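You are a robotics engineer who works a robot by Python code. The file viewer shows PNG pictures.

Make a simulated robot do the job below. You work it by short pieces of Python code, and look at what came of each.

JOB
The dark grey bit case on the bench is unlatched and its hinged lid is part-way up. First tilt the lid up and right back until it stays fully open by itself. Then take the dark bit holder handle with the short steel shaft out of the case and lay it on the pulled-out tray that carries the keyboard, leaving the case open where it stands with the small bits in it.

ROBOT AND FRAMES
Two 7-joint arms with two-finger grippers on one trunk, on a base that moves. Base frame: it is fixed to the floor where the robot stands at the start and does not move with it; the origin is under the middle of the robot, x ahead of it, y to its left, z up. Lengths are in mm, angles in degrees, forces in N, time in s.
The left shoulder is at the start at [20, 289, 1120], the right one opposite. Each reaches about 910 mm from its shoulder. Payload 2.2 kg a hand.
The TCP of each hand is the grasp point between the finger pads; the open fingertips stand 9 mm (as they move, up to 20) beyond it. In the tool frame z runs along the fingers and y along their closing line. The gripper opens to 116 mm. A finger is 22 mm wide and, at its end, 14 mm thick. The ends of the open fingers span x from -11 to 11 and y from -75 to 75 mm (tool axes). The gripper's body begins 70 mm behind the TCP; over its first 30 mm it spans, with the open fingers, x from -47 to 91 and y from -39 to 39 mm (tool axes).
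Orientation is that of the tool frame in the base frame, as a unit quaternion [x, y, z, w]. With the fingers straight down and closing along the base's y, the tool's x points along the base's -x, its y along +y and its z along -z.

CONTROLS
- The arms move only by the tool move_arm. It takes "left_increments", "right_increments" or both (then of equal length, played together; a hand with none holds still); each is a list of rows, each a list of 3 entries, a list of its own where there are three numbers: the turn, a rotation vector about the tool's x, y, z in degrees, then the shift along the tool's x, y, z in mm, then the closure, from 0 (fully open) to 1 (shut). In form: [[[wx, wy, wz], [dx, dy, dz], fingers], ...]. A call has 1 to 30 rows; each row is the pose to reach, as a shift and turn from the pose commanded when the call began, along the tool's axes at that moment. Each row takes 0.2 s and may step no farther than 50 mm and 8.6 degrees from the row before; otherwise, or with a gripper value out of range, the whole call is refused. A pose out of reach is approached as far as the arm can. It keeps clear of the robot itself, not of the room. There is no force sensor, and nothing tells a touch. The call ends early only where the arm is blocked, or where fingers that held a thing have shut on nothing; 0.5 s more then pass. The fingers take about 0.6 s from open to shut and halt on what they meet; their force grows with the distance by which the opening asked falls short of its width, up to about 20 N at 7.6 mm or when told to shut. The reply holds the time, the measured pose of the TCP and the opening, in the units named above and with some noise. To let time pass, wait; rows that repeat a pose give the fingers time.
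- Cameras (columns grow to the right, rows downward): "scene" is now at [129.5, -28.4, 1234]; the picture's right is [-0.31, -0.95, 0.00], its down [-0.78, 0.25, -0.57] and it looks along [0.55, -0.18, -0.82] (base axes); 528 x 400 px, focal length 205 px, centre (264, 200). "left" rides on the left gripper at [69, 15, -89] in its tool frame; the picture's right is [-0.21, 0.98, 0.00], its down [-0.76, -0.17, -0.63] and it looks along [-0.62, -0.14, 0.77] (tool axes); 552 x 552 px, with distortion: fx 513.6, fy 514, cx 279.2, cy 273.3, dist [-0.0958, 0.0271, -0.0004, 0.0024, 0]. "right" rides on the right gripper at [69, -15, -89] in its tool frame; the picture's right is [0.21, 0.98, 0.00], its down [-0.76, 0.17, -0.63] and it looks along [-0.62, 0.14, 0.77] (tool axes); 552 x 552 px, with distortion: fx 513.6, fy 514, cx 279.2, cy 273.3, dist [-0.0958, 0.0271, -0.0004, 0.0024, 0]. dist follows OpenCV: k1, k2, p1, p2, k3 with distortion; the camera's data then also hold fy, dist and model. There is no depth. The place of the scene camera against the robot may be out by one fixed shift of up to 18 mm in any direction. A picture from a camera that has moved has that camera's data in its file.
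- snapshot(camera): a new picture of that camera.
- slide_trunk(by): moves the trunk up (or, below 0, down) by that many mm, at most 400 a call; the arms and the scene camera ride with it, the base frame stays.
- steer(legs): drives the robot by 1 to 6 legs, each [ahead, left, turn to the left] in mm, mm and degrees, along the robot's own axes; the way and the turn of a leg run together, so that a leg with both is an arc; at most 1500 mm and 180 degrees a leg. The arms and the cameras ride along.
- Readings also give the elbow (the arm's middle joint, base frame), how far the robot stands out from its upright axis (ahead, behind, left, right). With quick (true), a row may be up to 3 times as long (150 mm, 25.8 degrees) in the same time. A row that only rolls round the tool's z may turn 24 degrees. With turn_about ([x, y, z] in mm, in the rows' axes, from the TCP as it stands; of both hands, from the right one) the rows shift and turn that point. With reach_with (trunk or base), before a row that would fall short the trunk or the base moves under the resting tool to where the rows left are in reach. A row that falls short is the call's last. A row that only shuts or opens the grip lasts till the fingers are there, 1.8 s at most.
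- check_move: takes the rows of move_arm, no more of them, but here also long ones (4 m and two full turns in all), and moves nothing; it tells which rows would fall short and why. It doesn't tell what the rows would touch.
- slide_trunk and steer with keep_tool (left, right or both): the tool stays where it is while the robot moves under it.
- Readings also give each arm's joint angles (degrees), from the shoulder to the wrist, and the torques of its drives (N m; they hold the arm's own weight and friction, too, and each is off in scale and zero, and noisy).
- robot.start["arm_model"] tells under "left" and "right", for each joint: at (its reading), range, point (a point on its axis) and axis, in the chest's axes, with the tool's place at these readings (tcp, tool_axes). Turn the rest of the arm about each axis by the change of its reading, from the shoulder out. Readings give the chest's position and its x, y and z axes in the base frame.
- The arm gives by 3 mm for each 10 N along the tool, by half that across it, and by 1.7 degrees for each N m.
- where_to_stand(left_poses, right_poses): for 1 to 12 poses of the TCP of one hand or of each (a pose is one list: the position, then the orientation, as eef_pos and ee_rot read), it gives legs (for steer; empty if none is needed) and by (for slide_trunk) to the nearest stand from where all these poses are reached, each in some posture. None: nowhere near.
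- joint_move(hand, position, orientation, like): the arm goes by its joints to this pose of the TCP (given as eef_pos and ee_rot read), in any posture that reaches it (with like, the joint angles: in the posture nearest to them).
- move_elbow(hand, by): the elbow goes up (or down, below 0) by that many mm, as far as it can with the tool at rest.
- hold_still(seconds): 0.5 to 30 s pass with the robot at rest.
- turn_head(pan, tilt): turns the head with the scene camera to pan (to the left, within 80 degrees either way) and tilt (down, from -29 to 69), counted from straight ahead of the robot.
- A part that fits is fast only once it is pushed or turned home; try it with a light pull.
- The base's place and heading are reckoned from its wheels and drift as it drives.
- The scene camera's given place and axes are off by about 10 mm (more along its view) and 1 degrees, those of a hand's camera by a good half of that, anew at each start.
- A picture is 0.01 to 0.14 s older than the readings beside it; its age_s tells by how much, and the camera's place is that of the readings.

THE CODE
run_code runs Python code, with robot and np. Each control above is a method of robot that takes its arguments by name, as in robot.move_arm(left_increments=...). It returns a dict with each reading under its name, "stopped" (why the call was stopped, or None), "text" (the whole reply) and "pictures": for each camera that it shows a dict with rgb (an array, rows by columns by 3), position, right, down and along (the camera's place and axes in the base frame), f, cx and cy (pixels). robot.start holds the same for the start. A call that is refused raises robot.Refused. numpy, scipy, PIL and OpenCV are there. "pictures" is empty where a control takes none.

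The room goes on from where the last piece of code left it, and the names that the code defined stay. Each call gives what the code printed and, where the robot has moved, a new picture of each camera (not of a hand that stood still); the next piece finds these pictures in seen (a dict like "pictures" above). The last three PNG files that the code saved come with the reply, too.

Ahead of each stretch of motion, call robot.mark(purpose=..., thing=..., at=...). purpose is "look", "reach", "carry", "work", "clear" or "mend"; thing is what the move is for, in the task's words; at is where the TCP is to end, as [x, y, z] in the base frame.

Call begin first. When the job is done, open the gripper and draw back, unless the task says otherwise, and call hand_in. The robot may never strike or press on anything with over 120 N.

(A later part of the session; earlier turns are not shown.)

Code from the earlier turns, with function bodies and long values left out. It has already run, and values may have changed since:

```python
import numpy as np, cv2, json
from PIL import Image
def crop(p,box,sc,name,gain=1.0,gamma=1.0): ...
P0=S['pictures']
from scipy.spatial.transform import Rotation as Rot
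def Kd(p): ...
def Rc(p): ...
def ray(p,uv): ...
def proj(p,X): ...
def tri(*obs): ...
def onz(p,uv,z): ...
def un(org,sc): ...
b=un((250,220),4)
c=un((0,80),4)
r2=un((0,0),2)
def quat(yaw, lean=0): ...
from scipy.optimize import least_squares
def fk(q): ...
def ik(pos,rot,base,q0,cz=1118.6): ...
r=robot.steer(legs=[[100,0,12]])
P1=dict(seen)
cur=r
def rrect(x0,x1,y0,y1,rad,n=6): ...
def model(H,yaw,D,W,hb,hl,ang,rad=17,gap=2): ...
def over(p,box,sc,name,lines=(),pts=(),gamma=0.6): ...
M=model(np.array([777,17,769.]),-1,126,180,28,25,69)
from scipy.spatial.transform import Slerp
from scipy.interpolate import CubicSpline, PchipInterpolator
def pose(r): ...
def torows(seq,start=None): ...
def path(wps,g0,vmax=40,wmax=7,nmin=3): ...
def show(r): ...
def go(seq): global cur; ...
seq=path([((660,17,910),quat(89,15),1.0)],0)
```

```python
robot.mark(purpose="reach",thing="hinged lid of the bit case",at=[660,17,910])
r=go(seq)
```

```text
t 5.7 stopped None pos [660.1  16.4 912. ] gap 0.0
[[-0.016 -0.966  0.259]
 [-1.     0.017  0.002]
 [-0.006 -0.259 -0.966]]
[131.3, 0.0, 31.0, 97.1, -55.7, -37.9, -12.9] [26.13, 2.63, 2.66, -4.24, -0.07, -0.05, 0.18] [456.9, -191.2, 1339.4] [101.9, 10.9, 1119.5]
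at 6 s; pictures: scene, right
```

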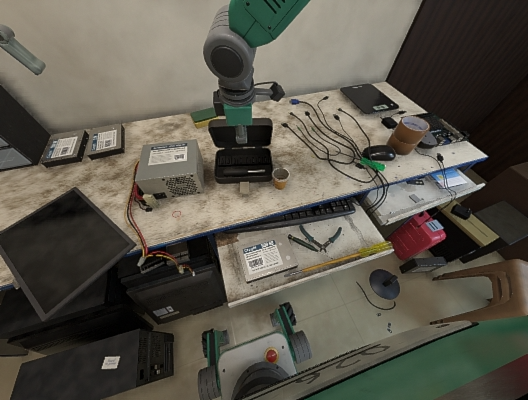

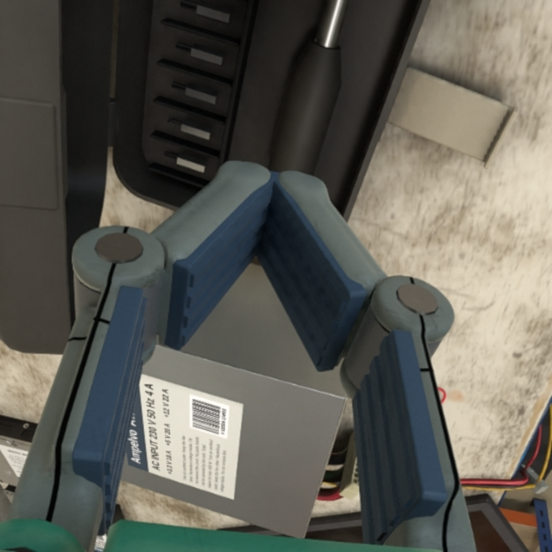

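```python
P2=dict(seen);r2_=r
def tool_pt(p,rd,uv,x=11):
    p0,R=pose(rd);o,v=ray(p,uv);o=R.inv().apply(o-p0);v=R.inv().apply(v);return (o+v*(x-o[0])/v[0]).round(1)
for n,uv,x in [('tip meet',(275,172),11),('tip far',(255,260),-11),('tipL outer',(228,162),9),('tipR outer',(322,180),9),('padL top',(178,262),11),('padR top',(362,288),11),('padL top far',(178,350),-11),('padR top far',(325,371),-11),('knuckle L',(119,247),12),('knuckle L out',(72,255),12),('knuckle R',(419,298),12),('knuckle R out',(453,315),12),('proxL',(10,515),11),('proxR',(468,540),11)]:
    print(n,tool_pt(P2['right'],r,uv,x))
crop(P2['right'],(0,0,552,552),2,'a.png',1,0.6)
M=model(np.array([777,17,769.]),-1,130,180,28,25,65)
M=[m[(m[:,1]>-40)] for m in M]
def dense(l,n=12): return np.vstack([np.linspace(l[i],l[i+1],n,endpoint=False) for i in range(len(l)-1)]+[l[-1:]])
def over(p,box,sc,name,lines=(),pts=(),gamma=0.6):
    im=(p['rgb'][box[1]:box[3],box[0]:box[2]]/255.)**gamma
    im=cv2.resize((im*255).astype(np.uint8),None,fx=sc,fy=sc,interpolation=cv2.INTER_CUBIC)
    cols=[(255,0,0),(0,0,255),(0,255,0),(255,255,0),(255,0,255),(0,255,255)]
    T=lambda X:((proj(p,X)-box[:2]+.5)*sc-.5).round().astype(np.int32)
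    for i,l in enumerate(lines):
        l=dense(np.array(l,float));c_=(l-p['position'])@Rc(p);ok=(c_[:,2]>5)&(np.hypot(c_[:,0],c_[:,1])<1.3*c_[:,2]);t=T(l)
        for j in range(len(l)-1):
            if ok[j] and ok[j+1]: cv2.line(im,tuple(int(v) for v in t[j]),tuple(int(v) for v in t[j+1]),cols[i%6],1,cv2.LINE_AA)
    for X in pts: cv2.circle(im,tuple(int(v) for v in T(X)[0]),4,(255,0,255),1)
    Image.fromarray(im).save(name)
M=model(np.array([777,17,769.]),-1,130,180,28,25,65)
over(P2['right'],(0,0,552,552),2,'b.png',M,[(678.2,6.1,758.4),pose(r)[0]])
over(P2['scene'],(170,70,330,220),6,'c.png',M,[(678.2,6.1,758.4),pose(r)[0]])
```

```text
tip meet [11.  -4.  21.1]
tip far [-11.   -4.5  14.1]
tipL outer [  9.  -15.5  25.4]
tipR outer [ 9.   8.6 25.6]
padL top [ 11.  -21.1 -19. ]
padR top [ 11.   12.9 -17.5]
padL top far [-11.  -19.  -19.8]
padR top far [-11.   11.8 -19.5]
knuckle L [ 12.  -31.5 -18.9]
knuckle L out [ 12.  -38.3 -23.2]
knuckle R [ 12.   23.6 -18.8]
knuckle R out [ 12.   29.7 -22. ]
proxL [ 11.  -32.2 -65.9]
proxR [ 11.   21.  -63.2]
at 6 s; pictures: a.png, b.png, c.png
```

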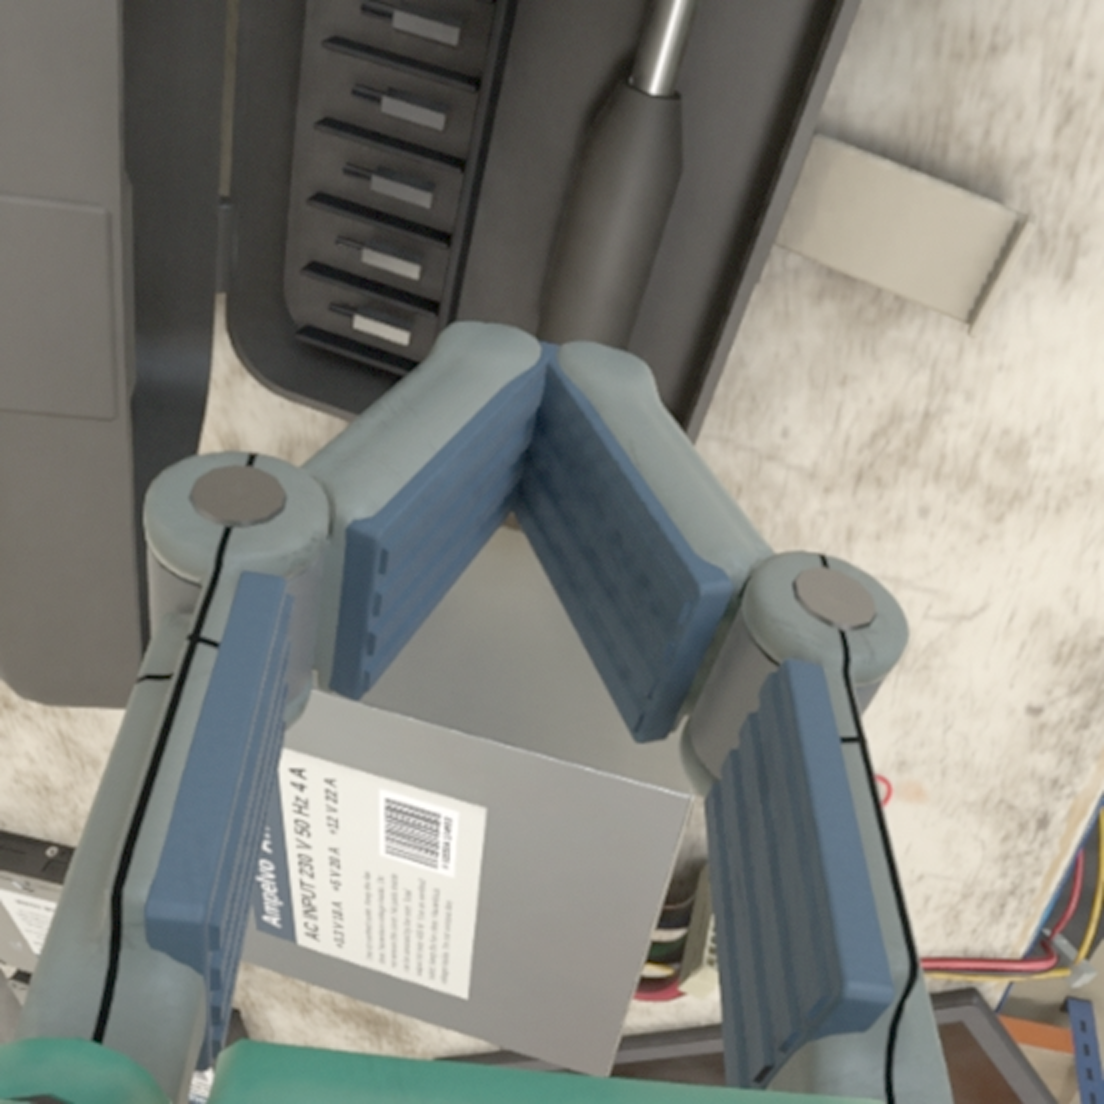

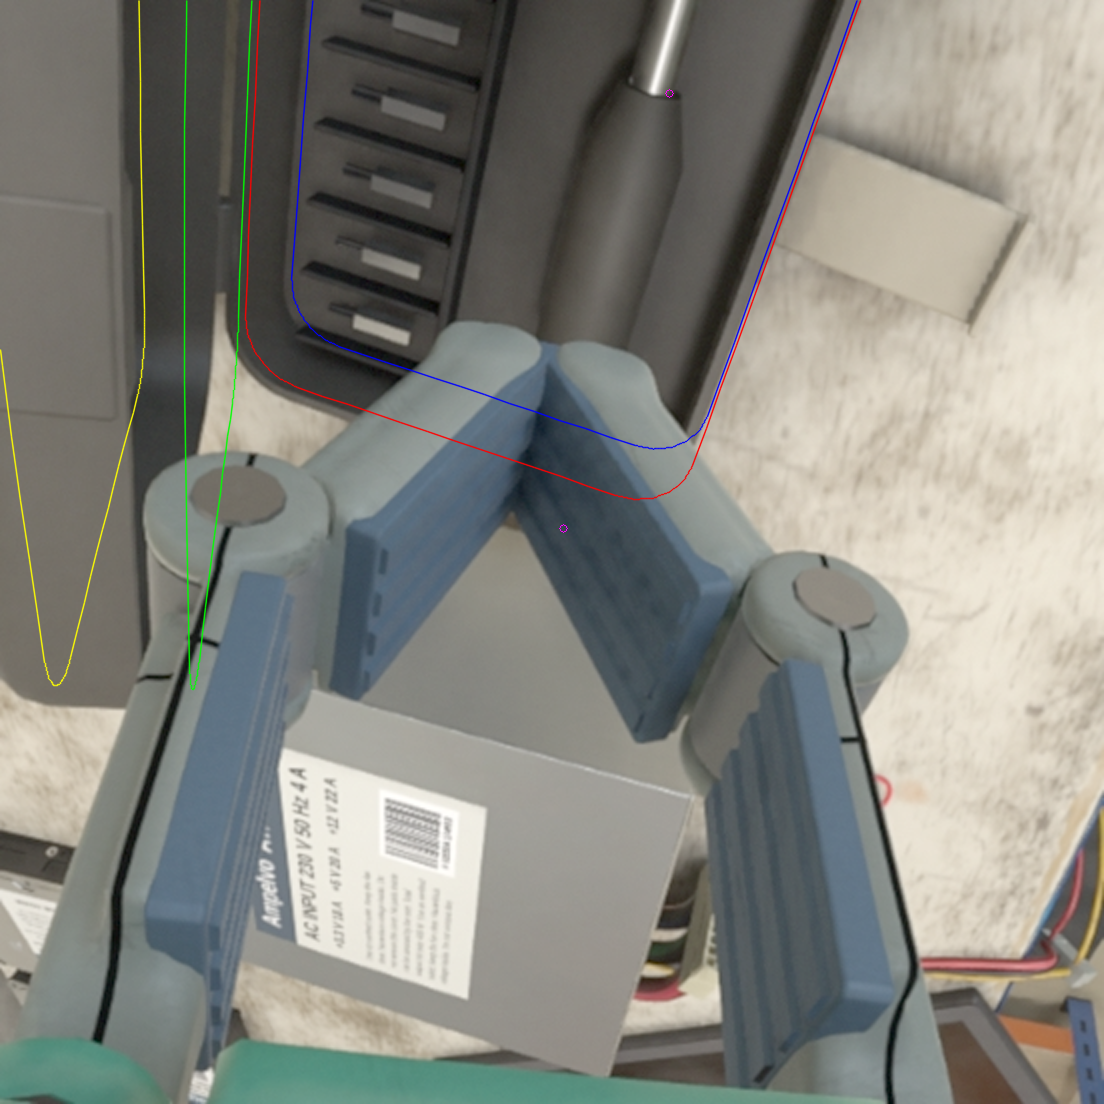

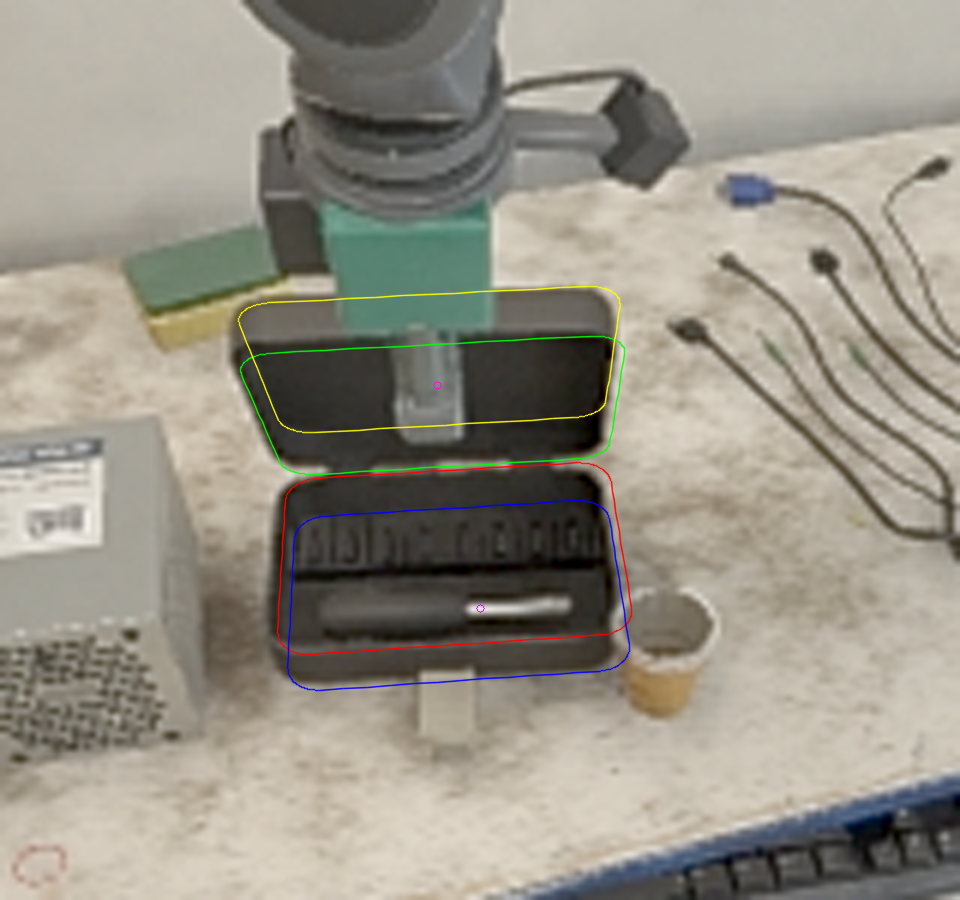

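```python
V={'r0':('right',P0['right'],0),'l0':('left',P0['left'],0),'s0':('scene',P0['scene'],0),'r1':('right',P1['right'],1),'l1':('left',P1['left'],1),'s1':('scene',P1['scene'],1),'r2':('right',P2['right'],1)}
X0,X1,Y0,Y1=480,1100,-400,450
gx,gy=np.meshgrid(np.arange(X0,X1),np.arange(Y0,Y1),indexing='ij')
def ortho(p,z):
    G=np.c_[gx.ravel(),gy.ravel(),np.full(gx.size,z)].astype(float)
    c_=(G-p['position'])@Rc(p);uv=proj(p,G).astype(np.float32);uv[(c_[:,2]<10)|(np.hypot(c_[:,0],c_[:,1])>(1.0 if 'dist' in p else 3)*c_[:,2])]=-100
    uv=uv.reshape(*gx.shape,2)
    return cv2.remap(p['rgb'],uv[...,0],uv[...,1],cv2.INTER_CUBIC)
OC={}
def prep(k,z=741):
    if k not in OC:
        o=ortho(V[k][1],z).astype(np.float32);g=o.mean(2)
        ok=(g>75)&(o[...,0]-o[...,2]>9)
        OC[k]=(cv2.GaussianBlur(g,(0,0),1.2)-cv2.GaussianBlur(g,(0,0),6),ok)
    return OC[k]
def matches(k1,k2,z=741,h=16,s=16,th=0.75,nmax=30):
    g1,m1=prep(k1);g2,m2=prep(k2);out=[]
    for i in range(h+s,g1.shape[0]-h-s,14):
        for j in range(h+s,g1.shape[1]-h-s,14):
            if m1[i-h-4:i+h+5,j-h-4:j+h+5].mean()<0.995 or m2[i-h-4:i+h+5,j-h-4:j+h+5].mean()<0.995: continue
            cc=cv2.matchTemplate(g2[i-h-s:i+h+s+1,j-h-s:j+h+s+1],g1[i-h:i+h+1,j-h:j+h+1],cv2.TM_CCOEFF_NORMED)
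            a_,b_=np.unravel_index(cc.argmax(),cc.shape)
            if cc[a_,b_]<th or min(a_,b_)==0 or max(a_,b_)==2*s: continue
            sub=lambda l,m,r:0.5*(l-r)/(l-2*m+r)
            da=a_-s+sub(*cc[a_-1:a_+2,b_]);db=b_-s+sub(*cc[a_,b_-1:b_+2])
            out.append({k1:tuple(proj(V[k1][1],[X0+i,Y0+j,z])[0]),k2:tuple(proj(V[k2][1],[X0+i+da,Y0+j+db,z])[0])})
    if len(out)>nmax: out=[out[i] for i in np.linspace(0,len(out)-1,nmax).astype(int)]
    return out
BM=[]
for k1,k2 in [('r0','r1'),('r0','l0'),('r1','l0'),('l0','l1'),('r1','r2'),('r0','r2'),('l0','r2'),('r1','l1')]:
    m=matches(k1,k2);print(k1,k2,len(m));BM+=m
d=un((130,90),4)
FE={'tip':{'r0':b(258,303),'l0':c(60,476),'r1':d(360,370)},
'shaftbase':{'r0':b(428,333),'l0':c(245,440),'r1':d(551,451),'r2':r2(654,86)},
'latchL':{'r0':b(552,242),'l0':c(297,268)},
'latchtipL':{'r0':b(628,136),'l0':c(188,82),'r1':d(815,217),'r2':r2(972,330)},
'latchtipR':{'r0':b(534,114),'l0':c(80,105),'r1':d(708,168),'r2':r2(1028,217)},
'gapL':{'r0':b(476,602),'l0':c(570,746),'r1':d(562,807),'r2':r2(224,202)},
'gapR':{'r0':b(252,566),'l0':c(310,786)},
'hingeL':{'r0':b(551,614),'r1':d(648,838),'r2':r2(220,294)},
'tabOutL':{'r0':b(505,897),'r1':d(528,1075)},
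'tabOutR':{'r0':b(388,880),'r1':d(392,1030)},
'tabL':{'r0':b(525,822),'r1':d(562,997),'r2':r2(113,417)},
'tabR':{'r0':b(410,808),'r1':d(428,953),'r2':r2(106,211)},
'psuTopNear':{'l0':r2(323,268),'r2':r2(692,796),'r1':(428,241)},
'psuTopFar':{'l0':r2(457,546),'r0':r2(915,817),'r1':d(933,1021),'l1':(33,227)},
'bit8':{'r0':b(608,493),'l0':c(660,548),'r1':d(735,705),'r2':r2(382,328)},
'bit4':{'l0':c(366,601),'r1':d(470,597),'r2':r2(427,27)},
'divL':{'r0':b(665,455),'l0':c(665,492),'r1':d(802,670)},
'divR':{'r0':b(168,365),'l0':c(80,600),'r1':d(240,443)},
}
# finger points symmetric about the tool's y=0 (right camera)
SYM=[(r2(238,495),r2(835,598)),(r2(356,523),r2(728,577)),(r2(358,697),r2(640,741)),(r2(549,345),r2(549,345))]
_p0,_R0=pose(r2_);CT=(_R0.inv().apply(P2['right']['position']-_p0),_R0.inv().as_matrix()@Rc(P2['right']));print(CT)
def fproj(p,o,R,X):
    c_=(np.atleast_2d(X)-o)@R;x=c_[:,0]/c_[:,2];y=c_[:,1]/c_[:,2]
    if 'dist' in p:
        k1,k2,p1,p2,k3=p['dist'];q=x*x+y*y;f=1+k1*q+k2*q*q
        x,y=x*f+2*p1*x*y+p2*(q+2*x*x),y*f+p1*(q+2*y*y)+2*p2*x*y
    return np.c_[p['f']*x+p['cx'],p.get('fy',p['f'])*y+p['cy']]
def adj(o,R,m): return o+R@m[:3],R@Rot.from_rotvec(m[3:],degrees=True).as_matrix()
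def bundle(verbose=True):
    global MOUNT,PT,ZB,VC
    keys=[k for k in V if any(k in f for f in list(FE.values())+BM)];names=list(FE);nf=len(names);nb=len(BM);nv=len(keys)
    allp=[FE[n] for n in names]+BM
    Xf=np.array([tri(*[(V[k][1],uv) for k,uv in FE[n].items()])[0] for n in names])
    Xb=np.array([onz(V[list(m)[0]][1],m[list(m)[0]],741)[:2] for m in BM])
    ob={k:([i for i,f in enumerate(allp) if k in f],np.array([f[k] for f in allp if k in f])) for k in keys}
    RC={k:Rc(V[k][1]) for k in keys}
    Xs=np.array([[12,27,-19],[11,17,-18],[-11,15,-19],[11,0,20.]])
    x0=np.r_[np.zeros(15+6*nv),741,Xf.ravel(),Xb.ravel(),Xs.ravel()];o0=15+6*nv
    def cams(x):
        mt={'right':x[:6],'left':x[6:12]};out={}
        for i,k in enumerate(keys):
            o,R=adj(V[k][1]['position'],RC[k],mt[V[k][0]]+x[15+6*i:21+6*i])
            if V[k][2]==0:
                Rz=Rot.from_euler('z',x[14],degrees=True).as_matrix();o=Rz@o+[x[12],x[13],0];R=Rz@R
            out[k]=(o,R)
        return out
    def f(x):
        Xa=np.vstack([x[o0+1:o0+1+3*nf].reshape(-1,3),np.c_[x[o0+1+3*nf:-12].reshape(-1,2),np.full(nb,x[o0])]])
        res=[x[:12]/np.tile([3.5]*3+[.4]*3,2),x[12:15]/[4,4,.4],x[15:o0]/np.tile([.5]*3+[.1]*3,nv)]
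        C=cams(x)
        for k in keys:
            idx,uv=ob[k];sg=np.where(np.array(idx)<nf,1.0,0.5)[:,None]
            res.append(((fproj(V[k][1],*C[k],Xa[idx])-uv)/sg).ravel())
        o,R=adj(CT[0],CT[1],x[:6]);Xs=x[-12:].reshape(-1,3)
        res.append(((fproj(P2['right'],o,R,Xs*[1,-1,1])-[s[0] for s in SYM])/1.5).ravel());res.append(((fproj(P2['right'],o,R,Xs)-[s[1] for s in SYM])/1.5).ravel())
        res.append([(Xs[0,0]-12)/1.5,(Xs[1,0]-10.5)/1,(Xs[2,0]+10.5)/1,(Xs[3,0]-10)/1.5])
        return np.concatenate(res)
    s=least_squares(f,x0,loss='soft_l1',f_scale=2,max_nfev=25);x=s.x
    MOUNT={'right':x[:6],'left':x[6:12]};ZB=x[o0];PT=dict(zip(names,x[o0+1:o0+1+3*nf].reshape(-1,3)))
    VC={k:{**V[k][1],'position':o,'right':R[:,0],'down':R[:,1],'along':R[:,2]} for k,(o,R) in cams(x).items()}
    print('mount',x[:12].round(2),'drift',x[12:15].round(2),'bench',ZB.round(1),'rms',np.sqrt((s.fun**2).mean()).round(2));print('fingers',x[-12:].reshape(-1,3).round(1).tolist())
    if verbose:
        for n in names: print(n,PT[n].round(1),{k:round(float(np.linalg.norm(proj(VC[k],PT[n])[0]-uv)),1) for k,uv in FE[n].items()})
def fix(p,cam='right'):
    o,R=adj(p['position'],Rc(p),MOUNT[cam]);return {**p,'position':o,'right':R[:,0],'down':R[:,1],'along':R[:,2]}
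np.set_printoptions(suppress=True,linewidth=160)
bundle()
```

```text
r0 r1 30
r0 l0 30
r1 l0 30
l0 l1 30
r1 r2 25
r0 r2 18
l0 r2 14
r1 l1 30
(array([ 68.66405318, -15.40078331, -90.02934896]), array([[ 0.21471711, -0.7580764 , -0.61580576],
       [ 0.97667404,  0.16800908,  0.13371897],
       [ 0.00209177, -0.63015325,  0.77646797]]))
mount [ 3.81  3.44  2.59  0.05  0.02  0.11 -7.98  2.85  2.44 -0.23  0.04 -0.05] drift [-0.22 -0.13  0.15] bench 750.7 rms 0.41
fingers [[11.5, 26.0, -22.6], [10.6, 16.3, -22.0], [-10.6, 14.1, -22.8], [10.2, -0.0, 16.0]]
tip [673.3 -42.7 769.5] {'r0': 0.1, 'l0': 0.5, 'r1': 0.5}
shaftbase [675.5   6.6 768.6] {'r0': 1.8, 'l0': 0.4, 'r1': 1.8, 'r2': 1.1}
latchL [640.1  34.8 761.7] {'r0': 0.3, 'l0': 0.2}
latchtipL [591.9  36.4 772.6] {'r0': 0.7, 'l0': 0.3, 'r1': 1.0, 'r2': 0.6}
latchtipR [591.4   9.7 771.2] {'r0': 1.0, 'l0': 0.6, 'r1': 0.8, 'r2': 0.8}
gapL [770.2  54.8 781.9] {'r0': 0.5, 'l0': 0.3, 'r1': 1.3, 'r2': 0.7}
gapR [769.7 -19.  780.1] {'r0': 0.5, 'l0': 0.4}
hingeL [771.  80. 782.] {'r0': 0.4, 'r1': 0.5, 'r2': 0.4}
tabOutL [740.1  34.  909.7] {'r0': 0.1, 'r1': 0.1}
tabOutR [740.3   2.6 908.5] {'r0': 0.1, 'r1': 0.0}
tabL [719.3  33.  901.3] {'r0': 0.6, 'r1': 3.3, 'r2': 0.4}
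tabR [714.8   1.2 906.1] {'r0': 1.8, 'r1': 2.9, 'r2': 0.3}
psuTopNear [617.4 141.6 835.5] {'l0': 1.3, 'r2': 0.6, 'r1': 3.2}
psuTopFar [754.4 153.9 836.4] {'l0': 1.0, 'r0': 0.5, 'r1': 0.5, 'l1': 0.7}
bit8 [734.   88.8 759.5] {'r0': 1.0, 'l0': 2.2, 'r1': 0.5, 'r2': 0.5}
bit4 [731.7   9.1 758.4] {'l0': 0.9, 'r1': 0.4, 'r2': 0.6}
divL [712.9  98.4 764.2] {'r0': 0.9, 'l0': 0.8, 'r1': 0.3}
divR [709.8 -61.5 762.3] {'r0': 1.2, 'l0': 1.7, 'r1': 1.3}
at 6 s; pictures: none, as the robot has not moved
```

```python
H=np.array([770,18,781.5]);YAW=-1.0
M=model(H,YAW,126,176,31,23,66,gap=1.5)
over(VC['r2'],(0,0,552,552),2,'a.png',M,[PT['shaftbase'],pose(r)[0]])
over(VC['r1'],(130,90,390,390),4,'b.png',M)
over(VC['l0'],(0,80,220,350),4,'c.png',M)
```

```text
at 6 s; pictures: a.png, b.png, c.png
```

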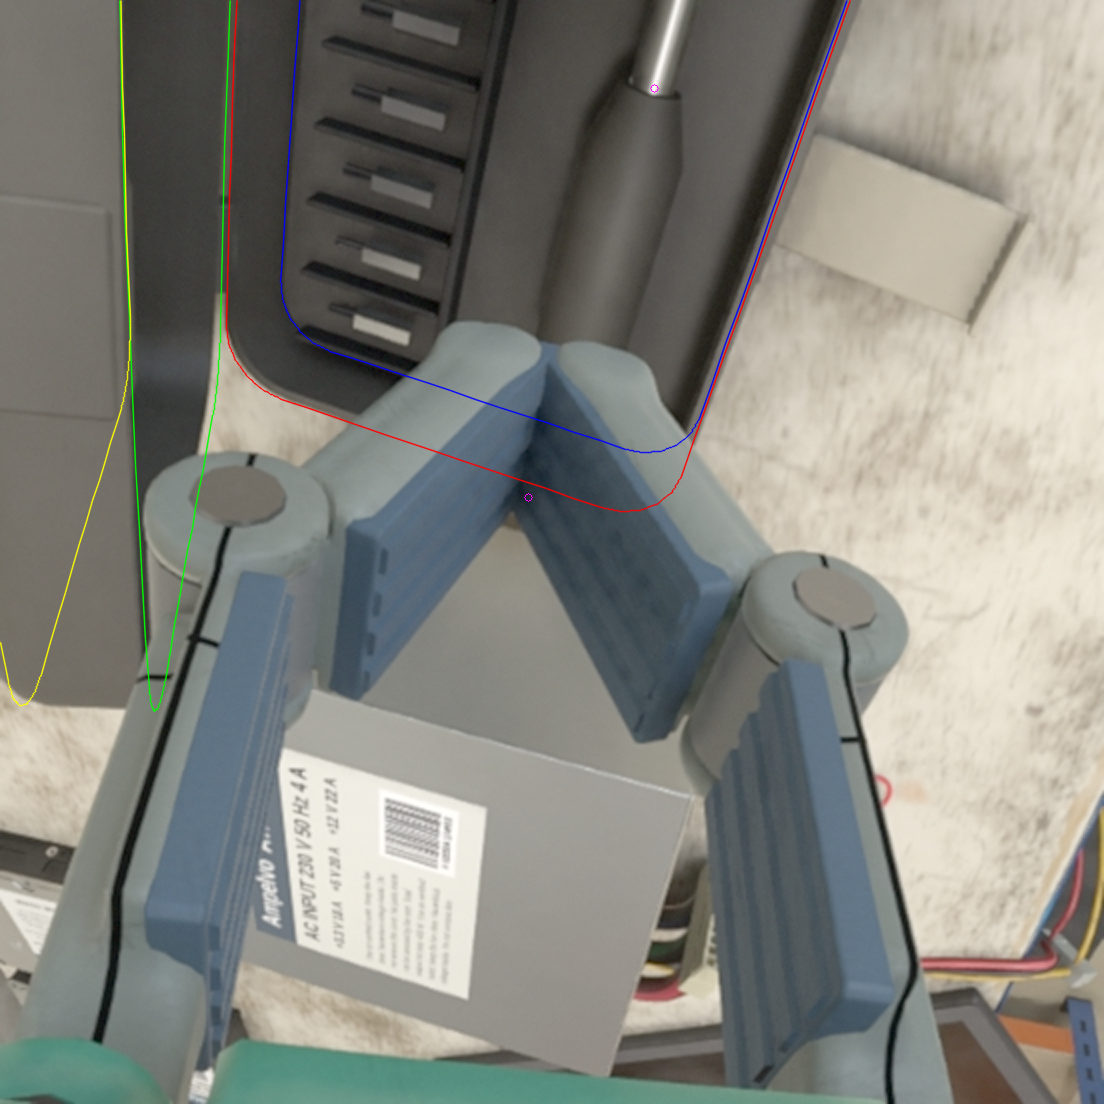

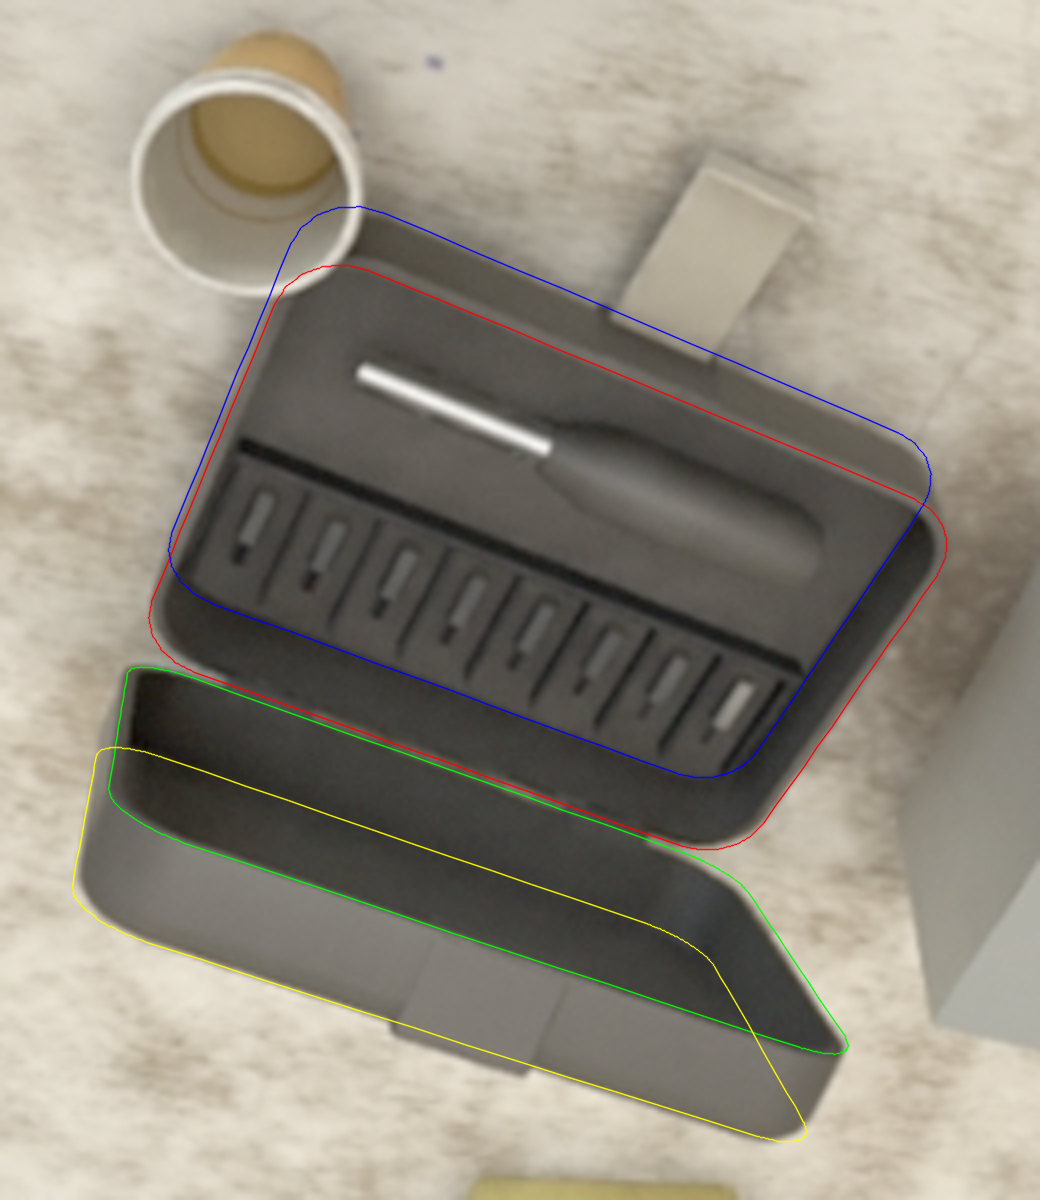

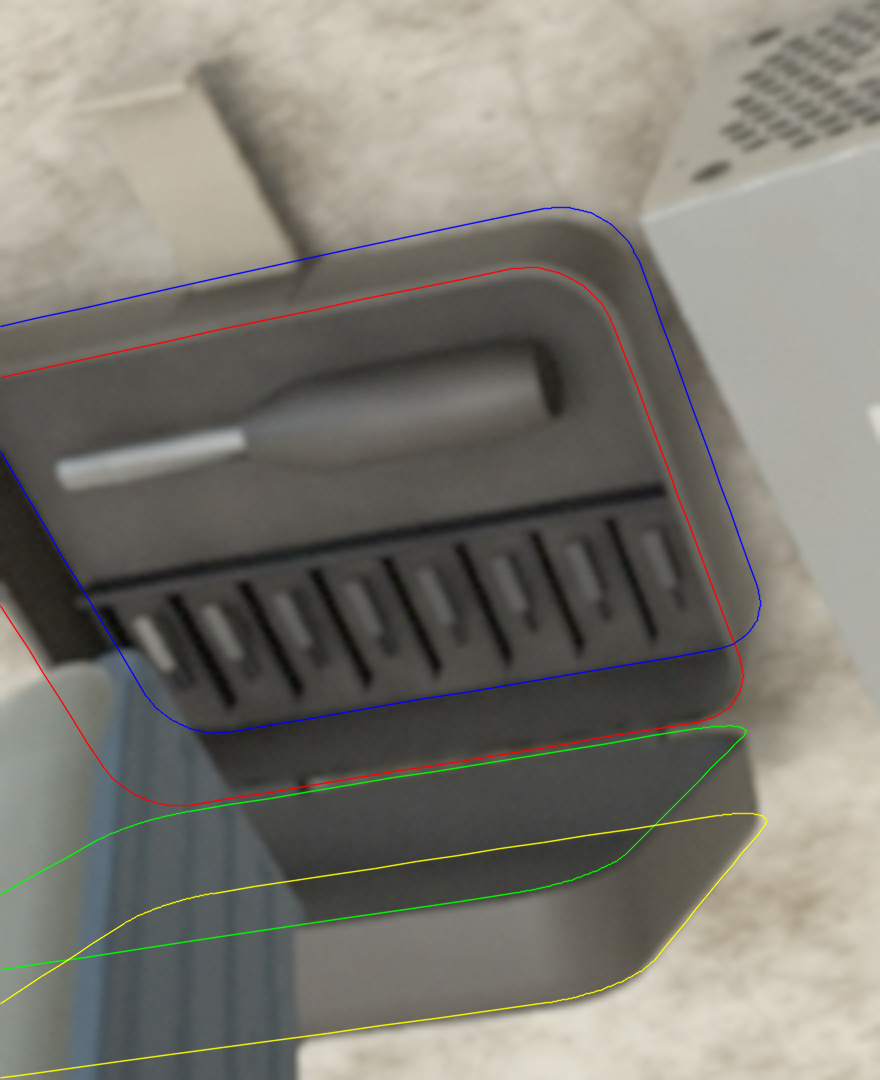

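```python
for uv,x in [((549,343),10),((500,323),9),((456,324),8),((437,345),8),((415,372),8),((360,418),8),((305,463),8),((146,510),10),((645,360),8),((662,402),8),((700,460),8),((772,552),8),((907,625),10)]:
    print(uv,tool_pt(VC['r2'],r2_,r2(*uv),x))
RZ=Rot.from_euler('z',YAW,degrees=True)
def rim(th,rad=126): t=np.radians(th);return H+RZ.apply([-rad*np.cos(t),0,rad*np.sin(t)])
CP=np.array([0,-20,1.])
def push_pose(th,lean=20):
    R=quat(89,lean);return rim(th)-R.apply(CP),R,1.0
for th in (66,80,97,110,125):print(th,push_pose(th)[0].round(1))
p0,R0=pose(cur);pc=push_pose(66)[0]
seq=[(p0+(pc-p0)*[u,u,w],quat(89,15+5*w),1.0) for u,w in [(.15,.25),(.42,.7),(.72,1.0)]]+[push_pose(t) for t in (66,70,75,80,85,90,94,97)]
print([s[0].round(0).tolist() for s in seq])
```

```text
(549, 343) [10.   0.1 16.7]
(500, 323) [ 9.  -5.7 21.3]
(456, 324) [  8.  -10.8  20.8]
(437, 345) [  8.  -12.5  14.9]
(415, 372) [  8.  -14.3   8. ]
(360, 418) [  8.  -18.6  -2.8]
(305, 463) [  8.  -22.3 -11.9]
(146, 510) [ 10.  -32.9 -24.7]
(645, 360) [ 8.  12.4 21. ]
(662, 402) [ 8.  13.8 11.7]
(700, 460) [ 8.  17.1  0.9]
(772, 552) [  8.   22.9 -13.1]
(907, 625) [ 10.   33.4 -23.1]
66 [699.6  19.2 890.7]
80 [729.   18.7 899.7]
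97 [766.2  18.1 900.7]
110 [794.   17.6 894. ]
125 [823.1  17.1 878.8]
[[666.0, 17.0, 907.0], [677.0, 18.0, 897.0], [689.0, 18.0, 891.0], [700.0, 19.0, 891.0], [708.0, 19.0, 894.0], [718.0, 19.0, 897.0], [729.0, 19.0, 900.0], [740.0, 19.0, 901.0], [751.0, 18.0, 902.0], [760.0, 18.0, 901.0], [766.0, 18.0, 901.0]]
at 6 s; pictures: none, as the robot has not moved
```

```python
CP=np.array([0,-17.5,0.])
p0,R0=pose(cur);pc=push_pose(66)[0]
seq=[(p0+(pc-p0)*[u,u,w],quat(89,15+5*w),1.0) for u,w in [(.15,.25),(.42,.7),(.72,1.0)]]+[push_pose(t) for t in (66,70,75,80,85,90,94,97)]
robot.mark(purpose="work",thing="hinged lid of the bit case",at=seq[-1][0].round().tolist())
r=go(seq);p=fix(r['pictures']['right'])
M=model(H,YAW,125,174,31,23,97,gap=1.5)
over(p,(0,0,552,552),2,'a.png',M)
over(r['pictures']['scene'],(170,70,330,220),6,'c.png',M,[PT['shaftbase']])
```

```text
t 8.3 stopped None pos [769.3  17.9 901.9] gap 0.0
[[-0.018 -0.939  0.344]
 [-1.     0.018 -0.005]
 [-0.002 -0.344 -0.939]]
[120.7, -0.1, 29.3, 76.0, -55.2, -41.5, -24.2] [30.64, 1.46, 2.44, -5.05, -0.23, 0.21, 0.16] [495.2, -186.1, 1282.3] [102.4, 10.9, 1119.5]
Traceback (most recent call last):
  File "code14", line 6, in <module>
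    r=go(seq);p=fix(r['pictures']['right'])
                    ~~~~~~~~~~~~~^^^^^^^^^
KeyError: 'right'
at 8 s; pictures: scene, right
```

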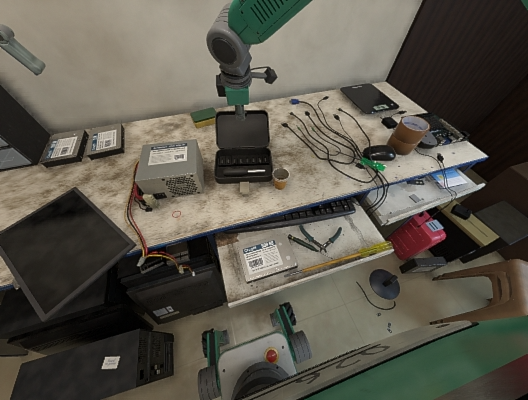

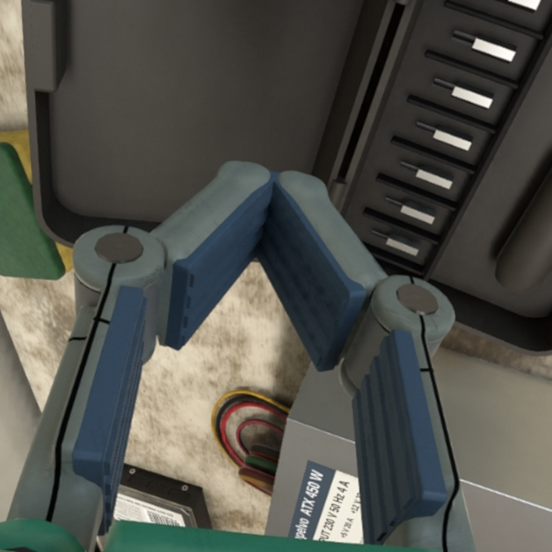

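```python
P3=dict(seen);r3_=cur;p=fix(P3['right'])
for th in range(105,150,5): print(th,proj(p,rim(th)+[0,15,0]).round(0))
def snap(cam='right'): return robot.snapshot(camera=cam)['pictures'][cam]
pb=snap()
print(np.abs(pb['rgb'].astype(float)-P3['right']['rgb'])[:220,:120].mean())
ths=np.arange(100,160,.5);th=ths[np.argmin([abs(proj(p,rim(t)+[0,15,0])[0,0]-28) for t in ths])];print(th)
M=model(H,YAW,125,174,31,23,th,gap=1.5)
over(fix(pb),(0,0,552,552),2,'a.png',M,[PT['bit8'],PT['bit4'],PT['gapL'],PT['divL']])
over(P3['scene'],(170,70,330,220),6,'c.png',M,[PT['shaftbase']])
```

```text
105 [[125. 256.]]
110 [[ 96. 234.]]
115 [[ 73. 213.]]
120 [[ 56. 192.]]
125 [[ 43. 172.]]
130 [[ 34. 154.]]
135 [[ 30. 137.]]
140 [[ 29. 122.]]
145 [[ 31. 108.]]
4.285113636363636
139.0
at 8 s; pictures: a.png, c.png
```

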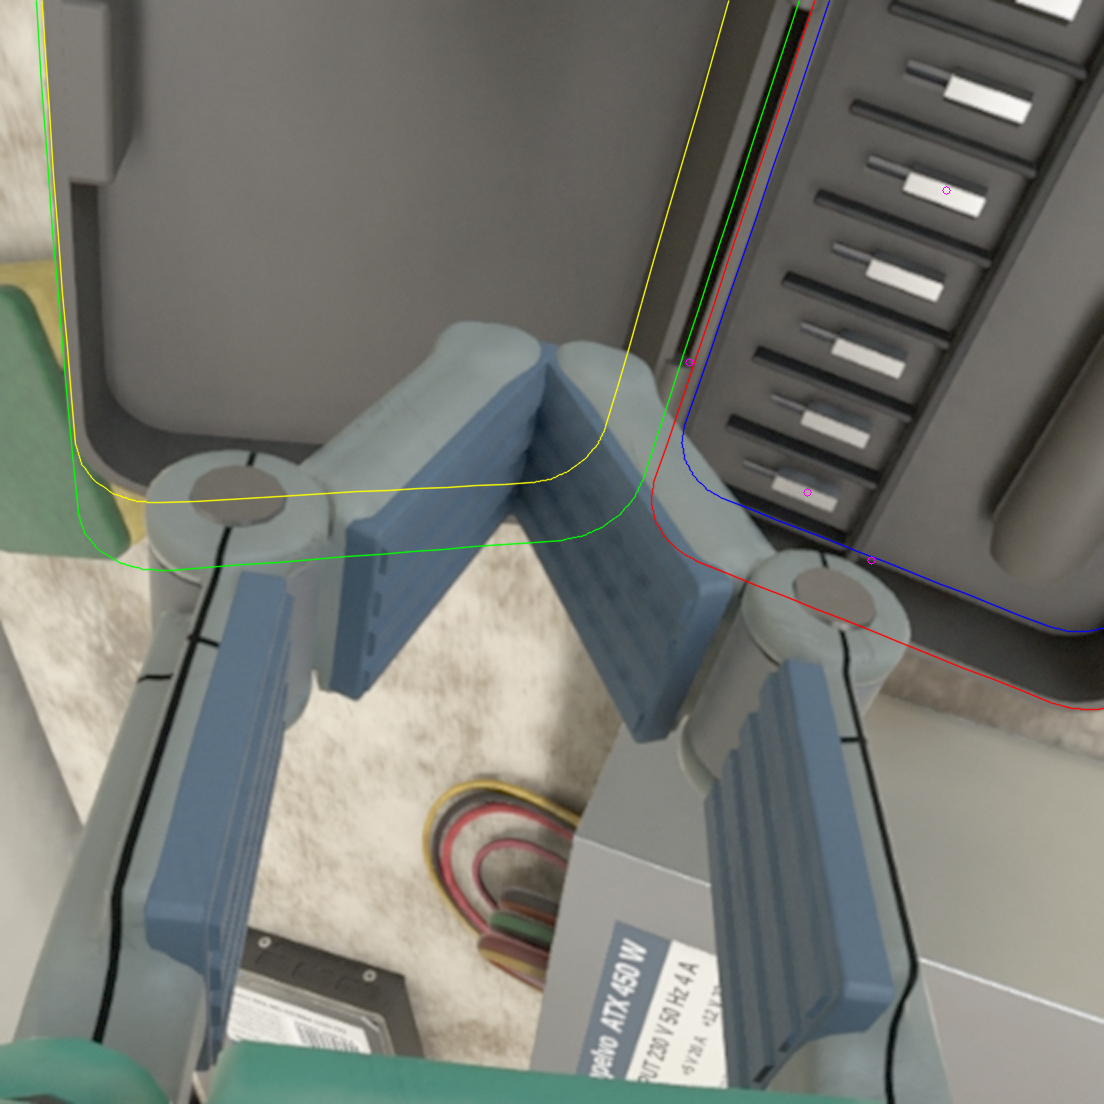

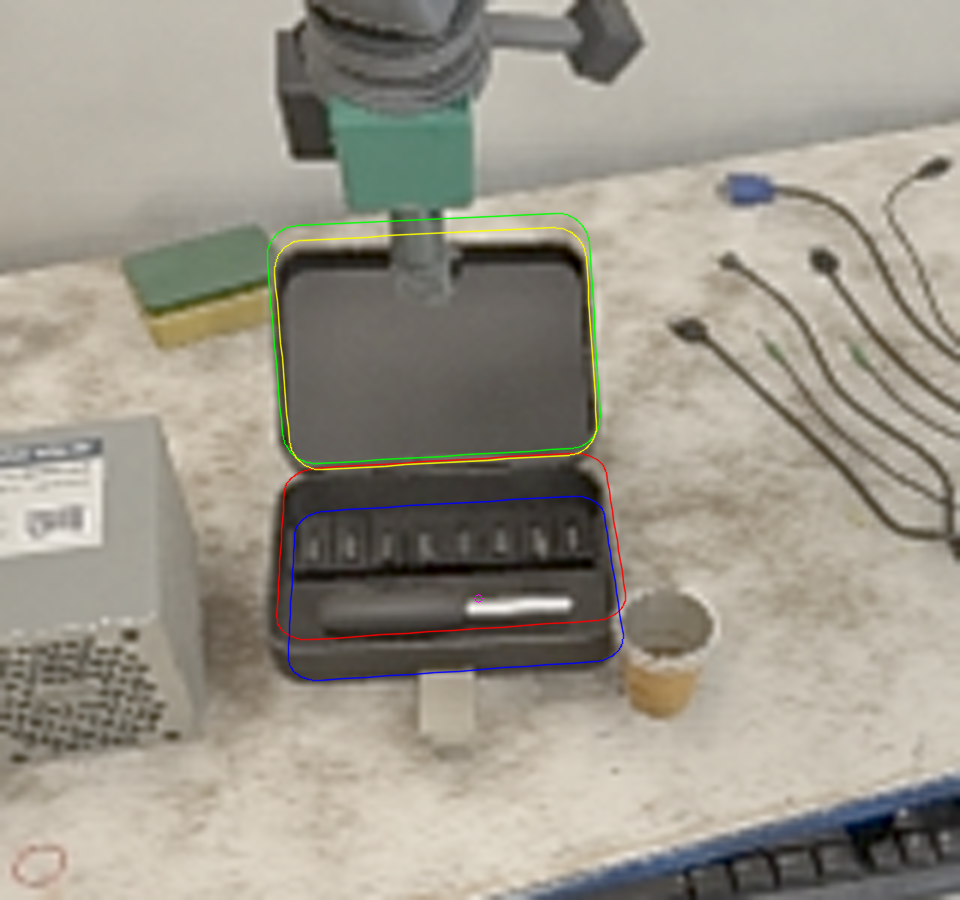

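```python
for th in range(145,190,5): print(th,(proj(p,rim(th,123)+[0,15.5,0])*2+.5).round(0))
print('tab corner seen at (70,182)')
ths=np.arange(130,190,.5);th=ths[np.argmin([abs(proj(p,rim(t,123)+[0,15.5,0])[0,1]-91) for t in ths])];print(th)
M=model(H,YAW,125,174,31,23,th,gap=1.5)
over(p,(0,0,552,552),2,'a.png',M)
over(P3['scene'],(170,70,330,220),6,'c.png',M,[PT['shaftbase']])
pl=fix(snap('left'),'left');over(pl,(0,100,200,400),4,'b.png',M)
```

```text
145 [[ 81. 221.]]
150 [[ 90. 196.]]
155 [[103. 175.]]
160 [[120. 156.]]
165 [[139. 139.]]
170 [[162. 124.]]
175 [[187. 112.]]
180 [[214. 102.]]
185 [[242.  93.]]
tab corner seen at (70,182)
153.0
at 8 s; pictures: a.png, c.png, b.png
```

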